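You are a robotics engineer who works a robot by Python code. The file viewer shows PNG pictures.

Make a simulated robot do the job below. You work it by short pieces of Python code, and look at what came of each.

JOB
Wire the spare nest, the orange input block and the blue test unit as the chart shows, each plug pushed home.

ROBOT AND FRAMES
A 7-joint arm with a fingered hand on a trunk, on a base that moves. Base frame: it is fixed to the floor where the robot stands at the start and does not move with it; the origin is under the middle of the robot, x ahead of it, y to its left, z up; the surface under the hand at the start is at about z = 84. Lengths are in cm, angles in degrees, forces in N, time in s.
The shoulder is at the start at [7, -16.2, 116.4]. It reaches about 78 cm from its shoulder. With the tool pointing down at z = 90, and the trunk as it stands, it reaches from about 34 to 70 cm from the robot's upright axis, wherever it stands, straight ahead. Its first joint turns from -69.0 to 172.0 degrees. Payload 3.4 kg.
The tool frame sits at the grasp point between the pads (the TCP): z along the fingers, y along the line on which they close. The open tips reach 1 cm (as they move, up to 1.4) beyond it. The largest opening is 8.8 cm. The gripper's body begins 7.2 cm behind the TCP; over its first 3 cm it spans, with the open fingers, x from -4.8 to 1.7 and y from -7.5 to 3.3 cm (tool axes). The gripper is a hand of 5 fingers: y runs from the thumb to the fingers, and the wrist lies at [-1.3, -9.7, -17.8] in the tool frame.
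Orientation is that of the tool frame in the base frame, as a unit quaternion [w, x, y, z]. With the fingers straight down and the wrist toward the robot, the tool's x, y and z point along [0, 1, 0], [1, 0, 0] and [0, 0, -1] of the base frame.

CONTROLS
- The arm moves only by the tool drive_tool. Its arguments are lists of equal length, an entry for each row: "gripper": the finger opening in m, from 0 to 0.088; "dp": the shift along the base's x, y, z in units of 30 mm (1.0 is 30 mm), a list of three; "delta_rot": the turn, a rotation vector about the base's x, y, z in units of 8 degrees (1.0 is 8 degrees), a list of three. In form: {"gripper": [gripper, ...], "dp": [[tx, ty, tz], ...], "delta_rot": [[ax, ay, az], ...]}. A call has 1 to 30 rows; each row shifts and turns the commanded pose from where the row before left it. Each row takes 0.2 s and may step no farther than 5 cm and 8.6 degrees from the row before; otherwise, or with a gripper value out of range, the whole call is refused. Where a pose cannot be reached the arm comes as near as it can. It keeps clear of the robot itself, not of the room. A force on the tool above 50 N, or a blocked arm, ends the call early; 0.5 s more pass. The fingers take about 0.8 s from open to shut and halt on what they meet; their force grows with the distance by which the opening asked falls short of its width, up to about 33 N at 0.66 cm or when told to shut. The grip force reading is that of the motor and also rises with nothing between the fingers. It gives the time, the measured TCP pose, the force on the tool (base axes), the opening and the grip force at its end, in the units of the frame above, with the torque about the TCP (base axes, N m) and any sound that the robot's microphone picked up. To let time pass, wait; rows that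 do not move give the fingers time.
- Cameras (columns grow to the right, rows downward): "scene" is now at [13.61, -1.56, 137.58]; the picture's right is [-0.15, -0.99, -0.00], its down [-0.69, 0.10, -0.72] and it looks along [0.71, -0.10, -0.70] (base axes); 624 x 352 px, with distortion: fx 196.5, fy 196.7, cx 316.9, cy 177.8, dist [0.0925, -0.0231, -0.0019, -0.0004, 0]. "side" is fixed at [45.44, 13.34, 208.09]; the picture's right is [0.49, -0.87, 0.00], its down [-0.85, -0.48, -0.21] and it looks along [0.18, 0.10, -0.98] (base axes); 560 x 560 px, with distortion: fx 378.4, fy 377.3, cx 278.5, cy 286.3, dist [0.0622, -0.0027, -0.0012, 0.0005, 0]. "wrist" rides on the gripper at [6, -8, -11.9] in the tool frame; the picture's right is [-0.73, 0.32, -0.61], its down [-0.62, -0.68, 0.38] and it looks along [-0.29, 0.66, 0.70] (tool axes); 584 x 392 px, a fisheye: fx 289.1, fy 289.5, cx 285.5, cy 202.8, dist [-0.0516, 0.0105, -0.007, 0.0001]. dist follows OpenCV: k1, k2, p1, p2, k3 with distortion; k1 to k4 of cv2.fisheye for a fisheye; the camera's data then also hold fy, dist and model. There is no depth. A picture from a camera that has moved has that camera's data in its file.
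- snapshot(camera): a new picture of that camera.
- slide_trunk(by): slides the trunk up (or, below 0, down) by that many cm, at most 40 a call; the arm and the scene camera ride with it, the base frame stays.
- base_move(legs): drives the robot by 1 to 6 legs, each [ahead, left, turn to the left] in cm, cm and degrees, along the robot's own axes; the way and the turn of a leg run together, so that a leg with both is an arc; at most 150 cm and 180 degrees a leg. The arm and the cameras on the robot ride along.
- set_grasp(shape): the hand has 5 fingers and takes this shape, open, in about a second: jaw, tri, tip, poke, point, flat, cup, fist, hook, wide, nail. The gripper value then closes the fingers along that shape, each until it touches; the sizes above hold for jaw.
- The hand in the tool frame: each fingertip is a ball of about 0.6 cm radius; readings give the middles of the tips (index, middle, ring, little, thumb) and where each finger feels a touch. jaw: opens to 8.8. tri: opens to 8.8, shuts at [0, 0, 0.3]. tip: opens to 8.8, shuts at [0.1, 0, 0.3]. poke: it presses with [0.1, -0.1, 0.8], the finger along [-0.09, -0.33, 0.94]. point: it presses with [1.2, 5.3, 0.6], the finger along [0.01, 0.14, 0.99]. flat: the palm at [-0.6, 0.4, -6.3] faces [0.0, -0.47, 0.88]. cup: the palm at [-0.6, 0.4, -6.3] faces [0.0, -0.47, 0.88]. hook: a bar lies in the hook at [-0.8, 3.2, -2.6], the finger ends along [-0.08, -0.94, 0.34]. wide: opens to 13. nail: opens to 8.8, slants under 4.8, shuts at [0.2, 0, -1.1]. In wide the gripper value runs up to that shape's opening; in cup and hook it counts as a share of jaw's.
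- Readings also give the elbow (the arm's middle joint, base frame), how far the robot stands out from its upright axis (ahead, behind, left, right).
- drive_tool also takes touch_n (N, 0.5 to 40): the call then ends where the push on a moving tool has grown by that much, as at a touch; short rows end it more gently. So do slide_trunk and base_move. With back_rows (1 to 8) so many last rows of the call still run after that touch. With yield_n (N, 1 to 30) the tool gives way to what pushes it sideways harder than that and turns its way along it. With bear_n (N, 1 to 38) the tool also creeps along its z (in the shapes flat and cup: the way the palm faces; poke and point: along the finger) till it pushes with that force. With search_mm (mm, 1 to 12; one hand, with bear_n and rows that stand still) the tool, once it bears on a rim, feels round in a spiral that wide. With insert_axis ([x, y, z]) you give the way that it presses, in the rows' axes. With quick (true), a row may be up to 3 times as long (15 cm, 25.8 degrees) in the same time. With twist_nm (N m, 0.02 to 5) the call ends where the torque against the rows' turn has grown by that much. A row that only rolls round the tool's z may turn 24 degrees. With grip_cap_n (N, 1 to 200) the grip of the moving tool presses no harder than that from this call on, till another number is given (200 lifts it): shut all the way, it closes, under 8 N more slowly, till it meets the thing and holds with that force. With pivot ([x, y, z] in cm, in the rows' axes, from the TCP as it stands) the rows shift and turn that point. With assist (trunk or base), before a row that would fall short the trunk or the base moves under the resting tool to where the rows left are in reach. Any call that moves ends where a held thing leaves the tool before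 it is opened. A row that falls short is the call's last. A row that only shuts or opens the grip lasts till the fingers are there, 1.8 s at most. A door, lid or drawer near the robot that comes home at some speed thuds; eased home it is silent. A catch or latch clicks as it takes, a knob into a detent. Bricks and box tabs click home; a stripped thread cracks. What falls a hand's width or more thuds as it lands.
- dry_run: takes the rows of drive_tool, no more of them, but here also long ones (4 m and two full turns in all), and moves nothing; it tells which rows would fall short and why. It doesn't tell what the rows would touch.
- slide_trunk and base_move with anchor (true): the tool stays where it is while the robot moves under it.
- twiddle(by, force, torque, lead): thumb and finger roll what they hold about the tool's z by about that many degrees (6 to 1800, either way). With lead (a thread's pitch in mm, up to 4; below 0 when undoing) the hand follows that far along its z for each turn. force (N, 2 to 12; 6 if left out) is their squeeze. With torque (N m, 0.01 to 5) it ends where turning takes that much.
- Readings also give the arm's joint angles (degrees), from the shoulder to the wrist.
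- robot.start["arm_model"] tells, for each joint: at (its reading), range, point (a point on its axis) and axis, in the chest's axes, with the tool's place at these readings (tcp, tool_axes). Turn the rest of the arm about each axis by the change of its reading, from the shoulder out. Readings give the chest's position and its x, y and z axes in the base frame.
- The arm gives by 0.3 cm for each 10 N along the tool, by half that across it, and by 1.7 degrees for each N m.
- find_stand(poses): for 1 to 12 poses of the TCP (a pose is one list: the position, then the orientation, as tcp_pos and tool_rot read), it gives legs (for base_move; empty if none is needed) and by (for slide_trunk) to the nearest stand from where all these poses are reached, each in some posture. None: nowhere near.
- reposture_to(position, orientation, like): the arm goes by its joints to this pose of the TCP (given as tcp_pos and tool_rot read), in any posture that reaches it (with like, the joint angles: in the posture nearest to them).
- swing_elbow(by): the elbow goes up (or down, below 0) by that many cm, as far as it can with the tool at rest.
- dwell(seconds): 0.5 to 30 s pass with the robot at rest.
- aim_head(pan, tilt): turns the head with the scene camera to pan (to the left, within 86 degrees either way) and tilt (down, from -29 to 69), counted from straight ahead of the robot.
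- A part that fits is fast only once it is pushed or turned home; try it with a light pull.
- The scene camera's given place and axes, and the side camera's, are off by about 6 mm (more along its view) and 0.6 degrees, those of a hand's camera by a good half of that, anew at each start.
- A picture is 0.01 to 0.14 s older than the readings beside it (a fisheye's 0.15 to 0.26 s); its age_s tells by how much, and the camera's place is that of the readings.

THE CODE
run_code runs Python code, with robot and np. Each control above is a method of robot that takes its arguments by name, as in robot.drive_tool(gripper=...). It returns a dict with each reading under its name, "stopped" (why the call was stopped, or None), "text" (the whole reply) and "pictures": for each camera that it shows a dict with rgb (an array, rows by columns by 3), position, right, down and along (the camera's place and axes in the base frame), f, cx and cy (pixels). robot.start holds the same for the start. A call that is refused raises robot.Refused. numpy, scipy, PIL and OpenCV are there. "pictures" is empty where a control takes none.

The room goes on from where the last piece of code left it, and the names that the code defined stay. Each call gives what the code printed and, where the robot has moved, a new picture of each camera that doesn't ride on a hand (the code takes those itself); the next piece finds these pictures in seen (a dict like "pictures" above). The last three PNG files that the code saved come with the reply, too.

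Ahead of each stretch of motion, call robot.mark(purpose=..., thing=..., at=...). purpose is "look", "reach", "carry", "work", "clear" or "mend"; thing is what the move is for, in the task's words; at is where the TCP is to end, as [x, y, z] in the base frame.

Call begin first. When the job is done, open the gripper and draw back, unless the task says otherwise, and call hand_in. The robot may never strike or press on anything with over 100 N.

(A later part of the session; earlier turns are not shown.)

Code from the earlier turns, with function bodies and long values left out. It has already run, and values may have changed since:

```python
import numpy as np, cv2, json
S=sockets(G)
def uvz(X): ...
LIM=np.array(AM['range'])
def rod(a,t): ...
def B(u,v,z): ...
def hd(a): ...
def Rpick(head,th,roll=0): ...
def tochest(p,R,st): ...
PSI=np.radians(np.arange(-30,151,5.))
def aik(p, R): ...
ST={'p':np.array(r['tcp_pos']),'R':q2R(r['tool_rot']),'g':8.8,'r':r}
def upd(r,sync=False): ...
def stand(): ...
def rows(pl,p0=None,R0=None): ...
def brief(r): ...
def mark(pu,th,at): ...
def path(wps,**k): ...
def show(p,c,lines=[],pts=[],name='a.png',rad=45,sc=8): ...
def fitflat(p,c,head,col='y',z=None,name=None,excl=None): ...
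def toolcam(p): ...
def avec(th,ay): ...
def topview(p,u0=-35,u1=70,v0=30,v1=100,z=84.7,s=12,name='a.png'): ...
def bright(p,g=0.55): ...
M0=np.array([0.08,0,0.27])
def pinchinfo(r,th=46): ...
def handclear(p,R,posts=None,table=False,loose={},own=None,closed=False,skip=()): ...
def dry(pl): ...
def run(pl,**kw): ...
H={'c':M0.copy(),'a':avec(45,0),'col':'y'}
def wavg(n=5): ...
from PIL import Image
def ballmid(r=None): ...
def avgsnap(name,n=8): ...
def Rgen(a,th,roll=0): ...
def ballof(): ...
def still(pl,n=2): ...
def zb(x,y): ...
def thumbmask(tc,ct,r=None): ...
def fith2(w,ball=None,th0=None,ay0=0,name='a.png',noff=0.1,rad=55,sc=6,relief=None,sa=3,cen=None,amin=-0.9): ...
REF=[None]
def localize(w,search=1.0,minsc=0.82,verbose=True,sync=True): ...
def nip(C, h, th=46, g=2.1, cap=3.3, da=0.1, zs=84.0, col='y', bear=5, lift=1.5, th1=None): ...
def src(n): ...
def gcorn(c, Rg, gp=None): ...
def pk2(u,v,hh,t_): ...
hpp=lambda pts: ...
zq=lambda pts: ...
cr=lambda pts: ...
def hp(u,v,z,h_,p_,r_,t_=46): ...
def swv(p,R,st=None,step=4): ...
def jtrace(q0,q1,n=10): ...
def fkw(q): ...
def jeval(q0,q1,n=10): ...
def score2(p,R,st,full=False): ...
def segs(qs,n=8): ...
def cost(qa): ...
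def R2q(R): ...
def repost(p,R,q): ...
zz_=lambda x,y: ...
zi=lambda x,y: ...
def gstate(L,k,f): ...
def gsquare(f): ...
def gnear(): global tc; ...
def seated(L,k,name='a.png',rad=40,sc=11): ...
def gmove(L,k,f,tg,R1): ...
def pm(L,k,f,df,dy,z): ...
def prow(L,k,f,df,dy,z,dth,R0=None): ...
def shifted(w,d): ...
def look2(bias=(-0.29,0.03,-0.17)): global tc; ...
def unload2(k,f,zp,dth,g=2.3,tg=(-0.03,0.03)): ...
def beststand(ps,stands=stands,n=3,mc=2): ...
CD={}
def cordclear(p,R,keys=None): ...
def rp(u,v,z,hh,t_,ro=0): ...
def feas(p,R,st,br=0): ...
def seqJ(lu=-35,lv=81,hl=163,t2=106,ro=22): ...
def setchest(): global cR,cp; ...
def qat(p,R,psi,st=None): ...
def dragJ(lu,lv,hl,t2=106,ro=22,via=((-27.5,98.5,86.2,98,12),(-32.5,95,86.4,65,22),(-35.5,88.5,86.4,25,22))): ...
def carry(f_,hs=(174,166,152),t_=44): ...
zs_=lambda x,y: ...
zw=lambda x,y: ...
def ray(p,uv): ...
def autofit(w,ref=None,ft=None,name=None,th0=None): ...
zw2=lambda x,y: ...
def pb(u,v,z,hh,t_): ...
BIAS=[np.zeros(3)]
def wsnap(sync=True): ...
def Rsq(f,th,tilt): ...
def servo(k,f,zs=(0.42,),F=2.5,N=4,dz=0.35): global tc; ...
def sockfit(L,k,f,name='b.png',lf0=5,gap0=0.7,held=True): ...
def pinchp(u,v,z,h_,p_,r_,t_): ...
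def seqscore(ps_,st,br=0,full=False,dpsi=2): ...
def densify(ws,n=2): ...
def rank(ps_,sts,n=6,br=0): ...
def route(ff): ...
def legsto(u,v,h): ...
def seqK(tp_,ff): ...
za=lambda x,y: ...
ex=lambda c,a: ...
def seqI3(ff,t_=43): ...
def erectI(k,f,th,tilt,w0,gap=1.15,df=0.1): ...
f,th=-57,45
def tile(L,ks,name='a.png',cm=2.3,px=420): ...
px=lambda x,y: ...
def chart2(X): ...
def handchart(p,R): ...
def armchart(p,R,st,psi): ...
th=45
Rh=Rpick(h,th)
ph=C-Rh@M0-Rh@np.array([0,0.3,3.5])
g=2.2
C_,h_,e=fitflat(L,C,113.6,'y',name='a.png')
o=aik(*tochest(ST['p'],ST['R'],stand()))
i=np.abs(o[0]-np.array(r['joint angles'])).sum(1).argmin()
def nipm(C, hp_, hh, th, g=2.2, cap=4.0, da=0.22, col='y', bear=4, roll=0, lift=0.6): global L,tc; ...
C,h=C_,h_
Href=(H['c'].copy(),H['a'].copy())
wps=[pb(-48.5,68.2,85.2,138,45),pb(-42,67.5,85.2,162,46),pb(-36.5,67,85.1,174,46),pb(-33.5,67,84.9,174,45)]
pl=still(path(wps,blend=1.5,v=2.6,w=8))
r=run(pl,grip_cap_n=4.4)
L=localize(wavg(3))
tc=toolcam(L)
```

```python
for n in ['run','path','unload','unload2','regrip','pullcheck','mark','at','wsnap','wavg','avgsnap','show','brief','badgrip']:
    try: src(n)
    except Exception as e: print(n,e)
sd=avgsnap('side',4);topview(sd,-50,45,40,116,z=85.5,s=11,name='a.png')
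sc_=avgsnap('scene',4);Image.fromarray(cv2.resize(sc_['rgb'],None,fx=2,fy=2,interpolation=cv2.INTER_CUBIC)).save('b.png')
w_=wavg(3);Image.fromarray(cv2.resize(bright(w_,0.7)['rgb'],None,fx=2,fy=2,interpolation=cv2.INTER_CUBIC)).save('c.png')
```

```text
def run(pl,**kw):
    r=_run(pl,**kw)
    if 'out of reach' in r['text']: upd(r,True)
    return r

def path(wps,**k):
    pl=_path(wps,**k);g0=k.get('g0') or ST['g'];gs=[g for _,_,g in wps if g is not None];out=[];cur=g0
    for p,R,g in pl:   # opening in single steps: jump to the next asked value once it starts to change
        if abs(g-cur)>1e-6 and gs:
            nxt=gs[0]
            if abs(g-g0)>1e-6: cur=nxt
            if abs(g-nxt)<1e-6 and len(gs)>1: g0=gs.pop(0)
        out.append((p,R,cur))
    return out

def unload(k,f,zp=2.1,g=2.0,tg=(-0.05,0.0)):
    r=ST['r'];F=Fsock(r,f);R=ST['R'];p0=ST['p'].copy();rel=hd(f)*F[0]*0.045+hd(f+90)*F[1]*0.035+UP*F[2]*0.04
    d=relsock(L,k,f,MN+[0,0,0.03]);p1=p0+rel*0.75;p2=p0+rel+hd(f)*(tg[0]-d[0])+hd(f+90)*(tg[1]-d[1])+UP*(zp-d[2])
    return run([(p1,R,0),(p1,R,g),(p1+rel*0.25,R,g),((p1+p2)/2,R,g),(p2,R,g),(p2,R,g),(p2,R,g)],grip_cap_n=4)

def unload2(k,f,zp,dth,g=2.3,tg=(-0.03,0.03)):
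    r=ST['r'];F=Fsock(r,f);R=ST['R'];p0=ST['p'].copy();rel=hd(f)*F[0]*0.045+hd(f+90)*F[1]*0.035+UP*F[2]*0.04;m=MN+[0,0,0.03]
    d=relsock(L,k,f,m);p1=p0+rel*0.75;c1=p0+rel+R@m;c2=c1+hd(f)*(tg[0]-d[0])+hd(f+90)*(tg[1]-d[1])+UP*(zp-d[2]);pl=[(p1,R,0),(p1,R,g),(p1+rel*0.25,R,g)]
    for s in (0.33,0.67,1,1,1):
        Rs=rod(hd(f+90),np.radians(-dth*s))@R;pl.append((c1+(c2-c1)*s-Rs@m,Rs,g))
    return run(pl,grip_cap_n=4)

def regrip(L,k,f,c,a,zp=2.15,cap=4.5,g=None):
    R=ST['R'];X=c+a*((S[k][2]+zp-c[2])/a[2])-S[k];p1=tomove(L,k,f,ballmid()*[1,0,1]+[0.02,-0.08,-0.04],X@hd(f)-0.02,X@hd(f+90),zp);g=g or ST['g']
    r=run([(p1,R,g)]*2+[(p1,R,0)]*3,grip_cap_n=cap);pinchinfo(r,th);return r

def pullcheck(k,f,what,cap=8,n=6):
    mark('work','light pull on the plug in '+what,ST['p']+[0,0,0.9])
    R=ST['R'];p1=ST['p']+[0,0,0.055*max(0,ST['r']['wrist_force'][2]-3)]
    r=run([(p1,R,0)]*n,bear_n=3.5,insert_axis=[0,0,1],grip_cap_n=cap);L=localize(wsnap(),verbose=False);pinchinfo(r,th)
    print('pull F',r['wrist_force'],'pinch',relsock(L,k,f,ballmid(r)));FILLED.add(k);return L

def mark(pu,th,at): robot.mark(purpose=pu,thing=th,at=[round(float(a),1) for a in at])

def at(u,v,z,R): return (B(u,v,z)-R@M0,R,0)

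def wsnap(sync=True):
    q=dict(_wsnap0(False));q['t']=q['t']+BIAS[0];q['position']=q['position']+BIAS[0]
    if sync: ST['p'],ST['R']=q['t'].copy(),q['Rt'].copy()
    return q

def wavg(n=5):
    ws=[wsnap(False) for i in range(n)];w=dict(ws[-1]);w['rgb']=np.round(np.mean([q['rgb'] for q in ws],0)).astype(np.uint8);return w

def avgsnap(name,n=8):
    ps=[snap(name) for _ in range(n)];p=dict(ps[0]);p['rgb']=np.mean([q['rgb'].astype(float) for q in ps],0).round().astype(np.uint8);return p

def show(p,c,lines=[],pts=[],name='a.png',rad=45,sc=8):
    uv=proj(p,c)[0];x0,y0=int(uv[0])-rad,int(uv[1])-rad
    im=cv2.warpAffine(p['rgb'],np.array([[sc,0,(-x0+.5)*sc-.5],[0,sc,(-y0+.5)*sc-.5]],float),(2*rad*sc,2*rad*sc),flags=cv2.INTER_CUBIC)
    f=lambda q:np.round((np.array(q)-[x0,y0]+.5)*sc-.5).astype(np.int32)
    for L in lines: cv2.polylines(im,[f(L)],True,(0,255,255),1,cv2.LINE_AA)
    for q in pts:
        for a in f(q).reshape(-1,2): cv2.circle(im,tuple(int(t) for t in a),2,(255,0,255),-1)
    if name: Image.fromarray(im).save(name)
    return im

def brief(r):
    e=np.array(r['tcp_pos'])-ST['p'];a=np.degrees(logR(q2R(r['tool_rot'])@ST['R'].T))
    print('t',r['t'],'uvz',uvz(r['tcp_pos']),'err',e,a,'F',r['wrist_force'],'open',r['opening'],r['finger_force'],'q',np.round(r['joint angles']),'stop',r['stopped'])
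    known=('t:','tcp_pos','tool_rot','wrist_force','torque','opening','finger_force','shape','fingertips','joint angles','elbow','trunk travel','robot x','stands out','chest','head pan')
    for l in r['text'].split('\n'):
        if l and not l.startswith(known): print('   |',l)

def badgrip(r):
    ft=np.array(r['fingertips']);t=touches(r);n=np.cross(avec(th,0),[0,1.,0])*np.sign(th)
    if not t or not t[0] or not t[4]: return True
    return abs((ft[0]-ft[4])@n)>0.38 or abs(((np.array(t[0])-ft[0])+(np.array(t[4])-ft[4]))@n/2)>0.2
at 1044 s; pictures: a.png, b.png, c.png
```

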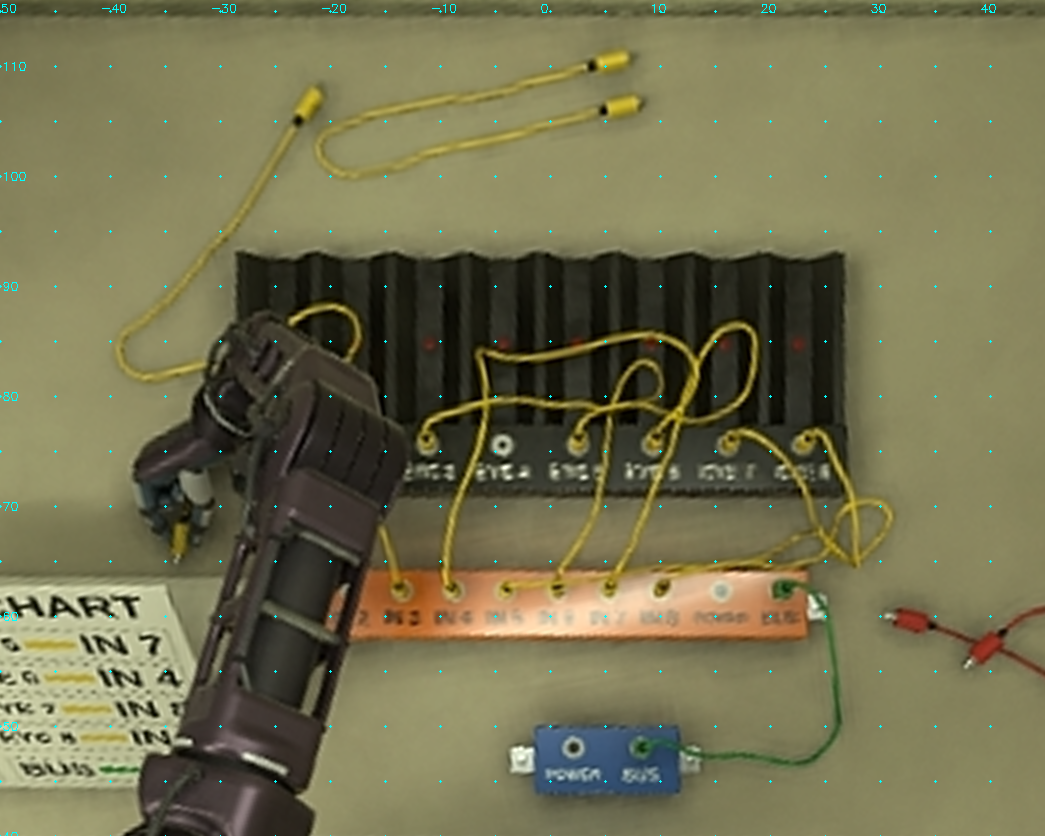

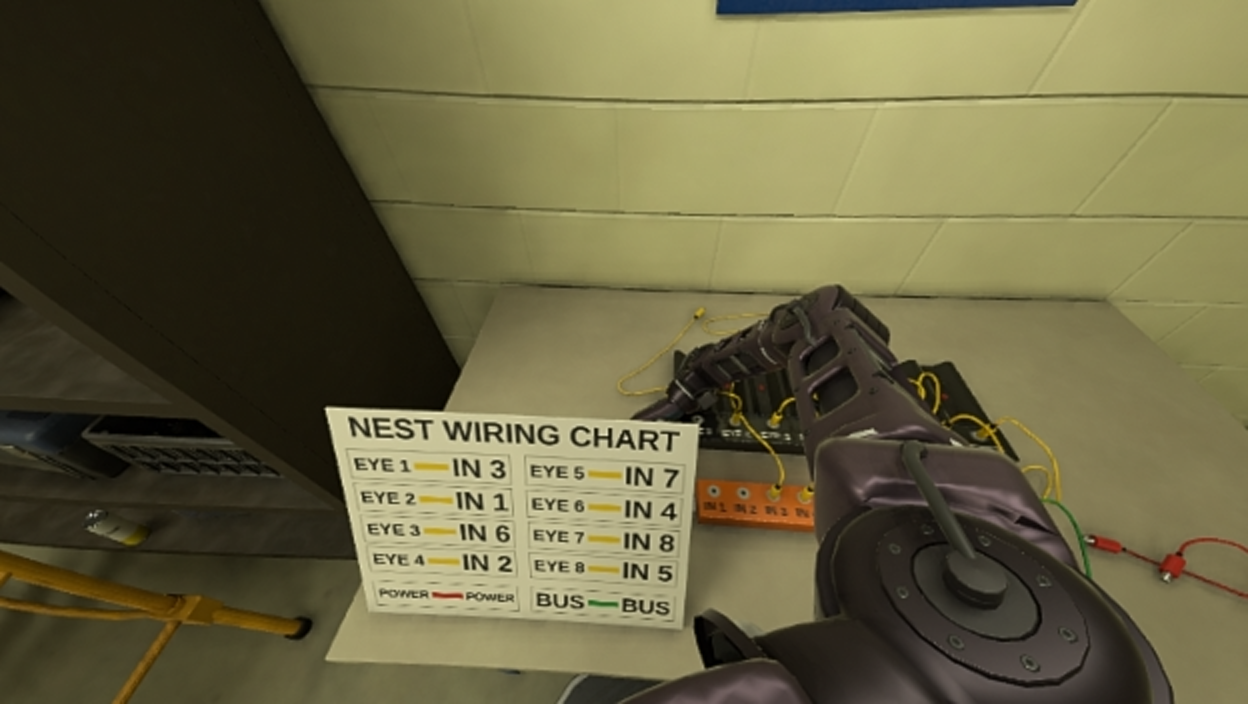

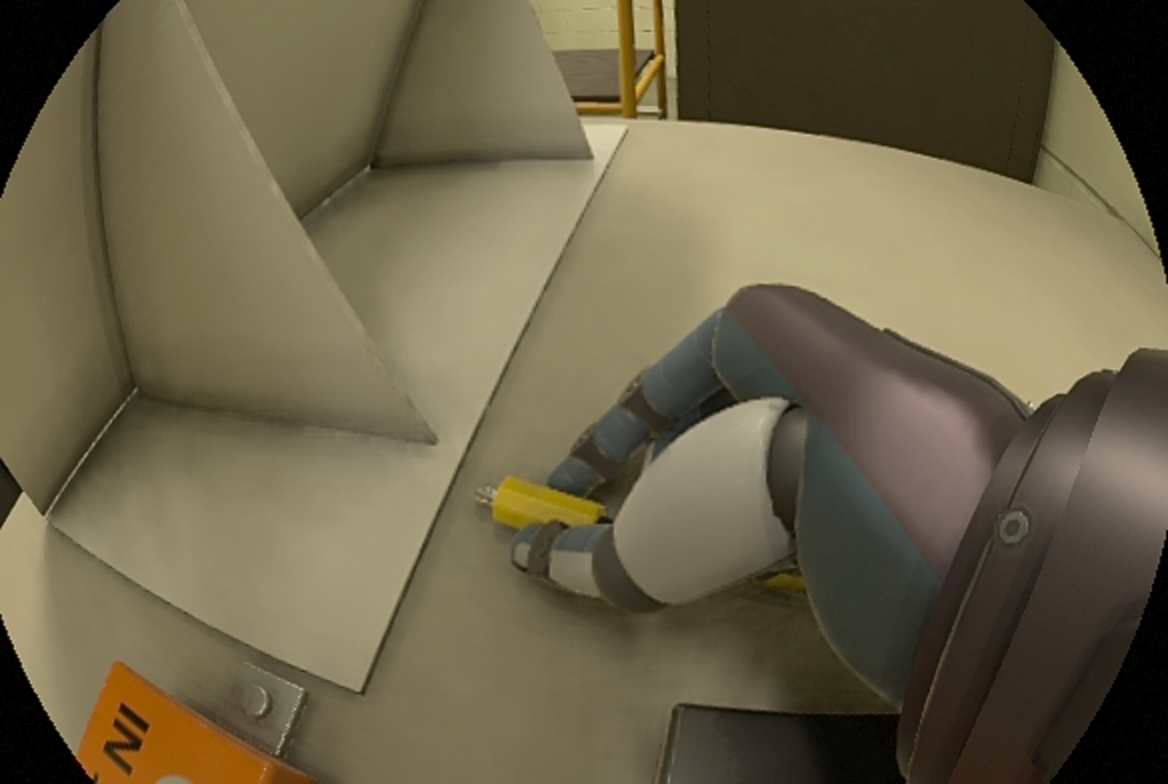

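```python
print(LIM.T, stand(), np.degrees(PSI)[[0,1,-1]])
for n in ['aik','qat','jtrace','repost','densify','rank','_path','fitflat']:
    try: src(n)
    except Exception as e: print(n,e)
st=stand()
print('now br1',feas(ST['p'],ST['R'],st,1)[::3]);print('now br0',feas(ST['p'],ST['R'],st,0)[::3])
print({q:np.round(CD[q][:,:3],1).tolist() for q in CD})
print(ST['r']['elbow'],uvz(ST['r']['elbow']))
```

```text
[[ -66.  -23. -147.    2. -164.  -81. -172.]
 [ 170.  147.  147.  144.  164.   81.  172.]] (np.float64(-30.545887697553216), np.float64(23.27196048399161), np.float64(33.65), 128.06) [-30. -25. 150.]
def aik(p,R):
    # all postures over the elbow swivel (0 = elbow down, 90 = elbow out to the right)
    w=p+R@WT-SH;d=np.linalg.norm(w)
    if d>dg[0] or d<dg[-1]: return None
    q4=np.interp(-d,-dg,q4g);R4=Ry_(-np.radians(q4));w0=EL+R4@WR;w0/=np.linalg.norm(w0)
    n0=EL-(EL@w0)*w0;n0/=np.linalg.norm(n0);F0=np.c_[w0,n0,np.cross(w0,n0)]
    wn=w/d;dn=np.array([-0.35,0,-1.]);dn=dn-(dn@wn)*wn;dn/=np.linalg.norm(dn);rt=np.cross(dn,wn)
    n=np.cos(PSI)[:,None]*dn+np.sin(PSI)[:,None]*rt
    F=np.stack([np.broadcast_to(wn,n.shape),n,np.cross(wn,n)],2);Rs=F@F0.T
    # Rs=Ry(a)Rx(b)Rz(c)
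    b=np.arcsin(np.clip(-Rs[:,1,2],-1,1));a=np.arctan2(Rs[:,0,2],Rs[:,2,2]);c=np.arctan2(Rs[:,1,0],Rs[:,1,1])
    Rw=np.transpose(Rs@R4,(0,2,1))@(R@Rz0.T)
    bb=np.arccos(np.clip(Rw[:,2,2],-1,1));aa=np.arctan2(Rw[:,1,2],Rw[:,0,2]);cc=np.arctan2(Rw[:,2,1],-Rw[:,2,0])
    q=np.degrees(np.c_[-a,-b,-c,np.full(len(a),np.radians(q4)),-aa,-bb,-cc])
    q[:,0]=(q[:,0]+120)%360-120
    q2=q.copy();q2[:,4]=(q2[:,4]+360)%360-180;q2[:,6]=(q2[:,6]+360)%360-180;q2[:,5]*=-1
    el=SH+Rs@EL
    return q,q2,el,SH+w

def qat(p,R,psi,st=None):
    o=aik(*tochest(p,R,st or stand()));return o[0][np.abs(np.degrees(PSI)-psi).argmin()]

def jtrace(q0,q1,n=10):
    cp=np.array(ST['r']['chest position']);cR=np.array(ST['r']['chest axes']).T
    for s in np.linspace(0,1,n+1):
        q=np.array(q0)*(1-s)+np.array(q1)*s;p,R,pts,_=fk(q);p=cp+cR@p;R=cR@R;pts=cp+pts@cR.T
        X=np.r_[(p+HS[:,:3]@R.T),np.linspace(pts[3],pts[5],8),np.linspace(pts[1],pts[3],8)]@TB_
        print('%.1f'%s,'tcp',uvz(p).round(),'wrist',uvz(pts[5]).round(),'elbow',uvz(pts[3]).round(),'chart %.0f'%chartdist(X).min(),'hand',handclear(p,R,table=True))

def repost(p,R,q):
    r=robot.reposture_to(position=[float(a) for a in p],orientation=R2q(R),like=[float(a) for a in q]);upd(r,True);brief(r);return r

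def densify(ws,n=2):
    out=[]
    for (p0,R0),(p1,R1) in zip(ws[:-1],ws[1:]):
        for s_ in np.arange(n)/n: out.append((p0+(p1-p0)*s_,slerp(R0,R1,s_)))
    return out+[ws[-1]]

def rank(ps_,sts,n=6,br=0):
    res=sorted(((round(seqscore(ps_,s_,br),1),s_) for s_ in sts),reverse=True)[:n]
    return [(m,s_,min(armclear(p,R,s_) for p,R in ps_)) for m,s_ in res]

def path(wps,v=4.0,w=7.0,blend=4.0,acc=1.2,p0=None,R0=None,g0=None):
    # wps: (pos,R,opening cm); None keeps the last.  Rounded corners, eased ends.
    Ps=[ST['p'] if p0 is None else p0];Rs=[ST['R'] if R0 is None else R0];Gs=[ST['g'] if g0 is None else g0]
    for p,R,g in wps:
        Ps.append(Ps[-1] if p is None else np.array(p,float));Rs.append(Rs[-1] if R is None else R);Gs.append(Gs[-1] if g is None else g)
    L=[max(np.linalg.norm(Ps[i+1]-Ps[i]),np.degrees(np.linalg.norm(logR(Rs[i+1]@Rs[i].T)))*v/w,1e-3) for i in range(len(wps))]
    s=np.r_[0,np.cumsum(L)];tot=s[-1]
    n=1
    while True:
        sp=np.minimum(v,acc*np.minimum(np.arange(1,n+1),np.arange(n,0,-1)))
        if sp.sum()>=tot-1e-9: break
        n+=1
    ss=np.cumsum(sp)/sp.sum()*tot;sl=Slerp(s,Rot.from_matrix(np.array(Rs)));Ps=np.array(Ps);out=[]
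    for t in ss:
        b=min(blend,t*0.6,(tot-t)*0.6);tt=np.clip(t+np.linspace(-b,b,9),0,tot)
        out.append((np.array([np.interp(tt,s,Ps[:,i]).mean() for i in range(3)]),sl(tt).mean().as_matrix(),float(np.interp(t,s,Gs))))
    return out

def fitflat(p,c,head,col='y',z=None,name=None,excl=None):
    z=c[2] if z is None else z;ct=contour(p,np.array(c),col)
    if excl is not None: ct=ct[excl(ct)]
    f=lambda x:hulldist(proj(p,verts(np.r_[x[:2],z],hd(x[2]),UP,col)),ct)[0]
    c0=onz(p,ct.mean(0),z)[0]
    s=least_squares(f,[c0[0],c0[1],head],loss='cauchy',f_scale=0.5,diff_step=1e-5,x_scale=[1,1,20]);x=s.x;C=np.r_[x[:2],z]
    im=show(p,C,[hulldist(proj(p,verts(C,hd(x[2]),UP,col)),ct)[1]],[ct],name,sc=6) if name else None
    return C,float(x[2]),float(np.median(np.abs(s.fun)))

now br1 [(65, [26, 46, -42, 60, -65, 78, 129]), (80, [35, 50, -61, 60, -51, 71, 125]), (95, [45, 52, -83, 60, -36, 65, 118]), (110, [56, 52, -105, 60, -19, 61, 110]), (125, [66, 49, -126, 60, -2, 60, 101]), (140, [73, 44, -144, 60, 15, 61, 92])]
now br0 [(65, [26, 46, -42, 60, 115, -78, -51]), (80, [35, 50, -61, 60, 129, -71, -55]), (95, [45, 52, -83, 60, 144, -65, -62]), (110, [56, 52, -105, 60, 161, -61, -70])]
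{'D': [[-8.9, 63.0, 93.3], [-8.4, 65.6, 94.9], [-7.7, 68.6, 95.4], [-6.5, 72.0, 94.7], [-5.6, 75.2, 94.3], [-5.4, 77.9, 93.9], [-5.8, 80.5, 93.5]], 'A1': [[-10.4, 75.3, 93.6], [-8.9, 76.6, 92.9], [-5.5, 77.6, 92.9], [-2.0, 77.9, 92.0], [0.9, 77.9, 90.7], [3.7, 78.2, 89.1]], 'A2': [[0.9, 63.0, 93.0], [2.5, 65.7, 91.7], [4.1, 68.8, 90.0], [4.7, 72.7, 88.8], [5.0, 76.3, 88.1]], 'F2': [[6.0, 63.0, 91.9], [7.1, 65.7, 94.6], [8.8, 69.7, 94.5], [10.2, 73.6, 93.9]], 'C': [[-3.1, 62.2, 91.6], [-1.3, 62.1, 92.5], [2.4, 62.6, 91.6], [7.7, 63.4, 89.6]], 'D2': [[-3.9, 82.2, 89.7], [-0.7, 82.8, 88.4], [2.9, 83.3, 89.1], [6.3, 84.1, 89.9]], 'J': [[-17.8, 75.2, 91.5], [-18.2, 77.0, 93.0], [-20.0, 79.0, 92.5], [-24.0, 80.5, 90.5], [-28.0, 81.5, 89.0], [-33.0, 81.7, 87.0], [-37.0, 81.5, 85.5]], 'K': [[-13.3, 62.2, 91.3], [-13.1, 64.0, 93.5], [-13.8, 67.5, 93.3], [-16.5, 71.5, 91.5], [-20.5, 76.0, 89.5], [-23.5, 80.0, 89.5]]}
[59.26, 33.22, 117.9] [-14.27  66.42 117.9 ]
at 1044 s; pictures: none, as the robot has not moved
```

```python
k='E1';bm=ballmid();print(bm,H['c'],H['a'],ballof(),Href)
def Rlean(f,lean,tilt=0,th_=45):
    # plug leaning toward heading f by lean deg
    return rod(hd(f+90),np.radians(lean))@Rsq(f,th_,tilt)
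def pball(R,z,df=0,dy=0): return S[k]+[0,0,z]+hd(f)*df+hd(f+90)*dy-R@ballof()
for f in (-10,-20,-28,-35):
  for lean in (90,60,35,0):
    R=Rlean(f,lean);p=pball(R,0.3+(1.5 if lean>40 else 0))
    print(f,lean,'a',uvz(R@H['a']).round(2),'chart',handchart(p,R),handclear(p,R,closed=True),cordclear(p,R))
    if f==-28:
        print('   br1',feas(p,R,st,1)[::4]);print('   br0',feas(p,R,st,0)[::4])
```

```text
[0.11 0.01 0.33] [ 0.01 -0.09  0.45] [0.73 0.03 0.68] [ 1.49 -0.04  1.82] (array([ 0.01, -0.09,  0.45]), array([0.73, 0.03, 0.68]))
-10 90 a [-0.2  -0.98  0.04] chart (17.9, 'itip') (1.2, 'ttip/2') [('J', 'tmcp', -0.9), ('K', 'tip', 0.0)]
-10 60 a [-0.18 -0.87 -0.47] chart (16.9, 'cam') (2.2, 'itip/2') []
-10 35 a [-0.13 -0.59 -0.8 ] chart (13.1, 'cam') (1.3, 'itip/2') []
-10 0 a [-0.04 -0.03 -1.  ] chart (7.7, 'wrist') (1.7, 'itip/2') []
-20 90 a [-0.37 -0.93  0.04] chart (18.4, 'itip') (1.2, 'ttip/2') [('J', 'tmcp', -0.9), ('K', 'tip', 0.0)]
-20 60 a [-0.33 -0.82 -0.47] chart (15.5, 'cam') (2.2, 'itip/2') []
-20 35 a [-0.23 -0.56 -0.8 ] chart (11.3, 'cam') (1.3, 'itip/2') []
-20 0 a [-0.04 -0.03 -1.  ] chart (5.1, 'wrist') (1.7, 'itip/2') []
-28 90 a [-0.49 -0.87  0.04] chart (18.7, 'itip') (1.2, 'ttip/2') [('J', 'tmcp', -0.8), ('K', 'tip', 0.0)]
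   br1 [(80, [36, 57, -55, 40, -40, 78, 122]), (100, [47, 59, -84, 40, -20, 75, 115]), (119, [59, 58, -113, 40, 1, 73, 108]), (140, [68, 55, -140, 40, 21, 75, 100])]
   br0 [(80, [36, 57, -55, 40, 140, -78, -58]), (100, [47, 59, -84, 40, 160, -75, -65])]
-28 60 a [-0.44 -0.77 -0.47] chart (14.4, 'cam') (2.2, 'itip/2') []
   br1 [(35, [0, 44, 13, 86, -103, 77, 142]), (55, [-2, 56, -1, 86, -90, 62, 144]), (75, [4, 69, -21, 86, -75, 48, 142]), (95, [34, 78, -66, 86, -54, 34, 132]), (115, [89, 75, -136, 86, -20, 25, 109])]
   br0 [(35, [0, 44, 13, 86, 77, -77, -38]), (55, [-2, 56, -1, 86, 90, -62, -36]), (75, [4, 69, -21, 86, 105, -48, -38]), (95, [34, 78, -66, 86, 126, -34, -48]), (115, [89, 75, -136, 86, 160, -25, -71])]
-28 35 a [-0.31 -0.52 -0.8 ] chart (9.9, 'cam') (1.3, 'itip/2') []
   br1 [(14, [-5, 24, 26, 107, -135, 78, 134]), (35, [-11, 38, 15, 107, -129, 65, 146]), (55, [-15, 52, 4, 107, -125, 52, 158]), (95, [14, 80, -50, 107, -133, 24, -167])]
   br0 [(14, [-5, 24, 26, 107, 45, -78, -46]), (35, [-11, 38, 15, 107, 51, -65, -34]), (55, [-15, 52, 4, 107, 55, -52, -22]), (75, [-13, 67, -11, 107, 55, -37, -8]), (95, [14, 80, -50, 107, 47, -24, 13])]
-28 0 a [-0.04 -0.02 -1.  ] chart (3.0, 'wrist') (1.7, 'itip/2') []
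   br1 [(95, [14, 73, -63, 121, 162, 58, -135]), (115, [67, 71, -126, 121, 160, 64, -115])]
   br0 [(10, [-17, 10, 19, 121, 12, -51, -55]), (29, [-21, 25, 8, 121, 4, -49, -31]), (50, [-22, 41, -3, 121, -5, -49, -6]), (70, [-17, 57, -19, 121, -12, -52, 17]), (90, [3, 70, -50, 121, -18, -57, 39]), (110, [56, 73, -112, 121, -20, -63, 60])]
-35 90 a [-0.6  -0.8   0.04] chart (19.0, 'itip') (1.2, 'ttip/2') [('J', 'tmcp', -0.6), ('K', 'tip', 0.0)]
-35 60 a [-0.53 -0.71 -0.47] chart (13.4, 'cam') (2.2, 'itip/2') [('J', 'rdip', 0.5)]
-35 35 a [-0.37 -0.48 -0.8 ] chart (8.8, 'cam') (1.3, 'itip/2') []
-35 0 a [-0.05 -0.02 -1.  ] chart (1.4, 'wrist') (0.1, 'wrist/7') []
at 1044 s; pictures: none, as the robot has not moved
```

```python
def q6map(ps_,psis=(95,105,115,125,135)):
    for nm,(p,R) in ps_:
        o=aik(*tochest(p,R,stand()))
        if o is None: print(nm,'none');continue
        print(nm,' | '.join('%d:%s'%(s,o[1][np.abs(np.degrees(PSI)-s).argmin()][[0,1,2,4,5,6]].round().astype(int).tolist()) for s in psis))
for f in (-40,-50):
    ps=[]
    for lean,z in ((90,4),(75,3.5),(60,2.8),(45,1.8),(30,0.5),(15,0),(0,0)):
        R=Rlean(f,lean);p=pball(R,z);ps.append((lean,(p,R)));print(f,lean,handchart(p,R),armchart(p,R,st,110),cordclear(p,R))
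    q6map(ps,(100,110,120,130))
    R0=ST['R'];p0=ST['p']
    pl=path([(p0+[0,0,2.5],R0,0),(B(-29,72,91)-R0@M0,R0,0)]+[q+(0,) for _,q in ps[:5]],blend=1.5,w=8.4,v=3.5)
    print(len(pl),robot.dry_run(**rows(pl))['text'][:600])
```

```text
-40 90 (19.7, 'itip') (16.6, 20.7, [-3.0, 62.0, 120.0]) [('J', 'mdip', 0.0)]
-40 75 (16.0, 'cam') (18.7, 20.4, [-1.0, 61.0, 124.0]) [('J', 'rdip', 0.5)]
-40 60 (12.3, 'cam') (19.6, 17.2, [0.0, 60.0, 126.0]) []
-40 45 (9.3, 'cam') (19.8, 12.4, [0.0, 60.0, 127.0]) []
-40 30 (7.2, 'cam') (19.1, 7.5, [-0.0, 61.0, 125.0]) []
-40 15 (3.9, 'wrist') (17.7, 3.4, [-2.0, 62.0, 123.0]) []
-40 0 (0.6, 'wrist') (15.4, 0.1, [-5.0, 63.0, 120.0]) []
90 100:[40, 71, -77, -17, 57, 123] | 110:[55, 72, -100, -5, 56, 116] | 120:[68, 70, -121, 7, 56, 110] | 130:[78, 67, -139, 19, 58, 103]
75 100:[40, 79, -76, -30, 38, 128] | 110:[70, 78, -114, -14, 35, 117] | 120:[90, 75, -141, 3, 35, 105] | 130:[100, 69, -159, 20, 36, 93]
60 100:[40, 83, -76, -61, 22, 150] | 110:[90, 81, -133, -40, 16, 135] | 120:[109, 76, -159, -5, 13, 105] | 130:[114, 69, -172, 33, 15, 73]
45 100:[39, 84, -76, -125, 21, -155] | 110:[96, 81, -140, -138, 14, -135] | 120:[113, 75, -163, -170, 10, -98] | 130:[117, 68, -174, 151, 12, -53]
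30 100:[38, 81, -78, -164, 36, -127] | 110:[82, 79, -129, -172, 34, -112] | 120:[102, 73, -155, 179, 33, -96] | 130:[109, 66, -168, 170, 34, -80]
15 100:[39, 76, -85, 179, 55, -122] | 110:[70, 74, -120, 177, 56, -111] | 120:[88, 69, -144, 175, 56, -100] | 130:[97, 62, -158, 173, 58, -89]
0 100:[40, 69, -91, 167, 74, -124] | 110:[61, 67, -116, 169, 76, -115] | 120:[76, 62, -136, 170, 78, -105] | 130:[85, 56, -150, 172, 79, -96]
17 would fall short: row 14, 15, 16 (row 14: joint 3, 7 at its end (1 is at the shoulder); short by 0.4 cm and 7.0 degrees; another posture of the arm reaches the last pose; with assist the robot looks for a place from which the rows are in reach)
fingertips at the last pose, as now bent (base frame): [[66.0, 46.2, 89.2], [65.0, 45.1, 94.1], [66.0, 44.5, 95.2], [66.7, 44.1, 95.9], [65.1, 44.2, 89.3]]
-50 90 (18.4, 'cam') (18.2, 21.5, [-1.0, 60.0, 122.0]) [('J', 'rdip', -0.3)]
-50 75 (14.5, 'cam') (19.5, 19.7, [1.0, 60.0, 125.0]) [('J', 'rdip', 0.0)]
-50 60 (10.9, 'cam') (20.0, 15.7, [1.0, 59.0, 126.0]) []
-50 45 (8.0, 'cam') (19.8, 10.7, [0.0, 60.0, 127.0]) []
-50 30 (6.4, 'cam') (18.7, 5.8, [-1.0, 61.0, 125.0]) []
-50 15 (2.3, 'wrist') (16.7, 1.8, [-4.0, 63.0, 123.0]) []
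-50 0 (-0.2, 'wrist') (13.9, -0.6, [-7.0, 64.0, 120.0]) []
90 100:[26, 76, -64, -14, 45, 125] | 110:[49, 77, -95, 0, 44, 116] | 120:[70, 75, -124, 14, 45, 108] | 130:[84, 71, -145, 28, 47, 99]
75 100:[23, 82, -60, -32, 27, 136] | 110:[70, 82, -114, -11, 24, 120] | 120:[97, 78, -149, 12, 24, 102] | 130:[107, 72, -166, 33, 27, 86]
60 100:[24, 85, -61, -86, 16, -178] | 110:[95, 83, -139, -74, 8, 176] | 120:[114, 77, -165, 15, 3, 92] | 130:[118, 70, -176, 77, 9, 35]
45 100:[35, 84, -74, -145, 26, -128] | 110:[96, 82, -140, -157, 22, -110] | 120:[113, 75, -164, -174, 20, -86] | 130:[118, 67, -175, 167, 20, -60]
30 100:[43, 80, -84, -167, 46, -116] | 110:[81, 77, -128, -171, 44, -103] | 120:[100, 71, -152, -177, 43, -90] | 130:[107, 64, -165, 178, 43, -77]
15 100:[47, 73, -92, -178, 66, -115] | 110:[71, 70, -121, -178, 66, -105] | 120:[87, 65, -142, -178, 65, -95] | 130:[95, 58, -156, -179, 65, -85]
0 100:[47, 64, -97, 174, 85, -118] | 110:[64, 62, -118, 177, 85, -109] | 120:[77, 57, -135, -180, 85, -100] | 130:[85, 51, -148, -176, 85, -91]
18 would fall short: row 14, 15, 16, 17 (row 14: joint 3 at its end (1 is at the shoulder); short by 0.2 cm and 7.0 degrees; another posture of the arm reaches the last pose; with assist the robot looks for a place from which the rows are in reach)
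fingertips at the last pose, as now bent (base frame): [[66.1, 45.9, 89.2], [64.9, 45.0, 94.1], [65.8, 44.2, 95.2], [66.5, 43.7, 95.9], [64.9, 44.1, 89.3]]
at 1044 s; pictures: scene, side
```

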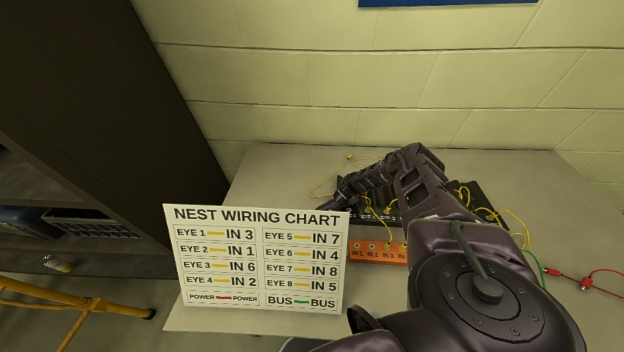

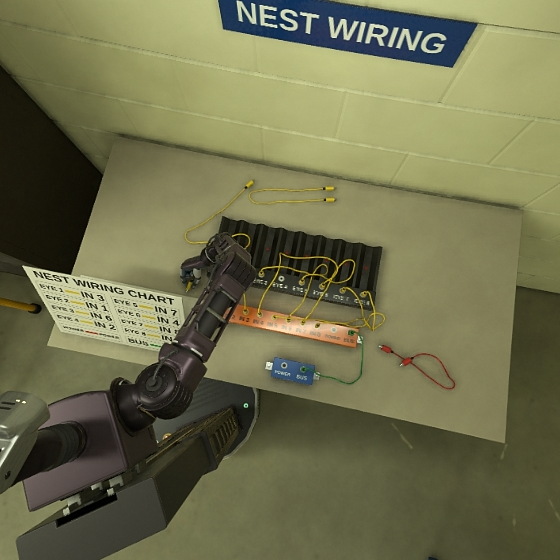

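```python
def Rl2(f,lean,roll=0): 
    R=Rlean(f,lean);return rod(R@avec(45,0),np.radians(roll))@R
def minq6(p,R,st):
    o=aik(*tochest(p,R,st))
    if o is None: return (99,0)
    q=o[1];ok=(q[:,2]>-140)&(q[:,1]<140)&(q[:,0]<160);v=np.where(ok,np.abs(q[:,5]),99);i=v.argmin();return (round(v[i]),int(round(np.degrees(PSI[i]))))
for stt in (st,(st[0],st[1],st[2],134),(st[0],st[1],st[2],122)):
  print(stt[3])
  for f in (-20,-30,-40,-50):
    out=[]
    for roll in (-30,-20,-10,0,10,20,30):
        b=min((minq6(pball(Rl2(f,l,roll),1+l*0.035),Rl2(f,l,roll),stt),l) for l in range(20,91,3));out.append((roll,)+b[0]+(b[1],))
    print(f,out)
```

```text
128.06
-20 [(-30, 14, 105, 20), (-20, 0, 105, 20), (-10, 3, 110, 29), (0, 14, 140, 38), (10, 9, 145, 44), (20, 1, 145, 47), (30, 6, 150, 47)]
-30 [(-30, 2, 100, 20), (-20, 1, 105, 29), (-10, 5, 110, 41), (0, 14, 110, 50), (10, 5, 140, 47), (20, 1, 145, 50), (30, 7, 150, 50)]
-40 [(-30, 1, 100, 29), (-20, 1, 105, 38), (-10, 2, 110, 47), (0, 10, 135, 50), (10, 5, 140, 53), (20, 1, 145, 53), (30, 7, 150, 53)]
-50 [(-30, 1, 95, 38), (-20, 2, 100, 47), (-10, 2, 110, 53), (0, 9, 110, 62), (10, 7, 140, 56), (20, 2, 145, 56), (30, 7, 150, 56)]
134
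-20 [(-30, 17, 100, 20), (-20, 3, 100, 20), (-10, 2, 110, 29), (0, 1, 120, 38), (10, 8, 120, 44), (20, 17, 120, 47), (30, 27, 120, 47)]
-30 [(-30, 6, 95, 20), (-20, 2, 100, 26), (-10, 1, 110, 38), (0, 2, 120, 44), (10, 9, 120, 47), (20, 18, 120, 50), (30, 27, 120, 50)]
-40 [(-30, 2, 95, 26), (-20, 2, 100, 38), (-10, 2, 110, 47), (0, 2, 120, 50), (10, 8, 120, 53), (20, 17, 120, 56), (30, 27, 120, 53)]
-50 [(-30, 1, 90, 35), (-20, 2, 95, 44), (-10, 0, 105, 53), (0, 2, 115, 59), (10, 6, 120, 59), (20, 15, 120, 62), (30, 25, 120, 62)]
122
-20 [(-30, 15, 115, 20), (-20, 5, 115, 20), (-10, 2, 115, 29), (0, 1, 125, 38), (10, 2, 135, 41), (20, 2, 150, 44), (30, 8, 150, 44)]
-30 [(-30, 4, 100, 20), (-20, 5, 115, 29), (-10, 2, 120, 38), (0, 2, 125, 44), (10, 2, 135, 47), (20, 1, 150, 47), (30, 9, 150, 47)]
-40 [(-30, 3, 100, 29), (-20, 8, 100, 38), (-10, 2, 115, 47), (0, 1, 125, 50), (10, 3, 135, 53), (20, 1, 150, 50), (30, 10, 150, 50)]
-50 [(-30, 1, 100, 41), (-20, 5, 100, 50), (-10, 5, 120, 53), (0, 1, 125, 56), (10, 2, 135, 56), (20, 2, 150, 53), (30, 10, 150, 53)]
at 1044 s; pictures: none, as the robot has not moved
```

```python
R0=ST['R'];p0=ST['p']
def variant(f1,roll,fe=-28,lm=50):
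    global f
    ws=[(p0+[0,0,2.5],R0,0),(B(-29,72,91)-R0@M0,R0,0)]
    for lean,z,ff,ro in ((88,4,f1,roll*0.5),(70,3.3,f1,roll),(lm,2.2,f1,roll),(30,0.6,f1,roll*0.5)):
        f=ff;R=Rl2(ff,lean,ro);ws.append((pball(R,z),R,0))
    pl=still(path(ws,blend=1.5,w=8.4,v=3.5),1)
    for s in np.linspace(0.2,1,5):
        ff=f1+(fe-f1)*s;R=Rl2(ff,30*(1-s),roll*0.5*(1-s));pl.append((pball(R,0.0),R,0))
    return pl
for f1 in (-28,-36,-45):
    for roll in (0,-6,-12,-18,8,16):
        pl=variant(f1,roll);t=robot.dry_run(**rows(pl))['text'].split('\n')[0];print(f1,roll,len(pl),t[:150])
```

```text
-28 0 21 every row is in reach
-28 -6 21 every row is in reach
-28 -12 21 every row is in reach
-28 -18 22 every row is in reach
-28 8 21 every row is in reach
-28 16 21 would fall short: row 12, 13, 14, 17, 18, 19, 20, 21 (row 12: joint 3, 7 at its end (1 is at the shoulder); short by 0.4 cm and 8.0 degrees; another p
-36 0 22 every row is in reach
-36 -6 22 every row is in reach
-36 -12 22 every row is in reach
-36 -18 22 every row is in reach
-36 8 22 would fall short: row 13, 14, 15, 18, 19, 20, 21, 22 (row 13: joint 3, 7 at its end (1 is at the shoulder); short by 0.5 cm and 9.0 degrees; another p
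-36 16 22 would fall short: row 12, 13, 14, 15, 18, 19, 20, 21, 22 (row 12: joint 3, 7 at its end (1 is at the shoulder); short by 0.3 cm and 6.0 degrees; anoth
-45 0 23 would fall short: row 14, 15, 16, 19, 20, 21, 22, 23 (row 14: joint 3, 7 at its end (1 is at the shoulder); short by 0.4 cm and 8.0 degrees; another p
-45 -6 23 would fall short: row 14, 15, 16, 19, 20, 21, 22, 23 (row 14: joint 3 at its end (1 is at the shoulder); short by 0.3 cm and 8.0 degrees; another post
-45 -12 23 every row is in reach
-45 -18 23 every row is in reach
-45 8 23 would fall short: row 13, 14, 15, 16, 19, 20, 21, 22, 23 (row 13: joint 3, 7 at its end (1 is at the shoulder); short by 0.3 cm and 7.0 degrees; anoth
-45 16 23 would fall short: row 12, 13, 14, 15, 16, 19, 20, 21, 22, 23 (row 12: joint 3, 7 at its end (1 is at the shoulder); short by 0.2 cm and 3.0 degrees; a
at 1044 s; pictures: scene, side
```

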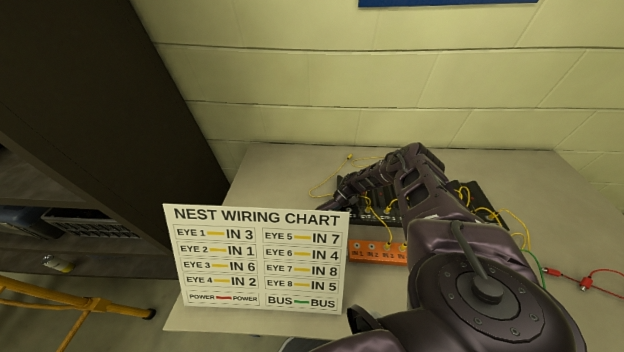

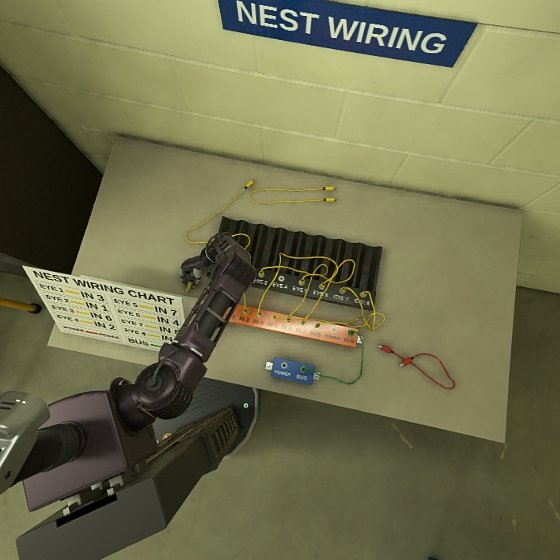

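```python
k='E1';f=-33;R0=ST['R'];p0=ST['p']
Rh0=Rl2(f,86,-4);ph0=pball(Rh0,3.4)
pl=still(path([(p0+[0,0,2.5],R0,0),(B(-28.5,71.5,90.3)-R0@M0,R0,0),(ph0,Rh0,0)],blend=1.5,w=8.4,v=3.5),1)
print([ (handclear(p,R,closed=True),cordclear(p,R)) for p,R,_ in pl]);assert dry(pl)
mark('carry','yellow plug to EYE1',ph0)
r=run(pl,grip_cap_n=4.4);pinchinfo(r,th)
L=localize(wavg(3));tc=toolcam(L);ok,c,a,s=autofit(L,name='a.png');print(ok,s.x,s.cost,c,a)
sd=avgsnap('side',2);topview(sd,-50,0,55,100,z=87.5,s=18,name='b.png')
sc_=avgsnap('scene',2);show(sc_,B(-27,78,88),name='c.png',rad=60,sc=8)
```

```text
[((2.1, 'tmcp/2'), []), ((2.9, 'tmcp/2'), []), ((2.4, 'ttip/2'), []), ((2.1, 'ttip/2'), []), ((2.5, 'ttip/2'), []), ((2.6, 'ttip/2'), []), ((2.7, 'ttip/2'), [('J', 'ldip', -0.0)]), ((2.8, 'tmcp/8'), [('J', 'rdip', -0.2)]), ((2.6, 'tip/8'), [('J', 'tmcp', -0.1)]), ((2.6, 'tip/8'), [('J', 'tmcp', -0.1)])]
t 1045.8 uvz [-23.24  77.27  90.72] err [ 0.09  0.04 -0.24] [-0.27 -0.29  0.29] F [0.1, 0.2, -0.4] open 1.0 2.7 q [  67.   68. -120.   59.    5.   59.  103.] stop None
   | touch: [[0.08, 0.63, 0.25], -, -, -, [0.1, -0.69, 0.28]]
   | joints allow a turn about the tool's z of: [40.0, -20.0]
   index centre f -0.06 y 1.07 a 0.04 contact-centre f 0.05 y -0.44 a -0.05
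   thumb centre f 0.01 y -1.15 a 0.07 contact-centre f -0.02 y 0.46 a -0.05
rings ['E1', 'I1'] letters 0 shift uvz [-0.2  -0.05  0.09] rot [ 0.05 -0.08  0.41] rms px 0.25
True [ 1.58 -0.22  0.14 -0.03  0.03  1.38] 8.345461382995577 [ 0.13 -0.07  0.51] [0.75 0.02 0.66]
at 1046 s; pictures: scene, side, a.png, b.png, c.png
```

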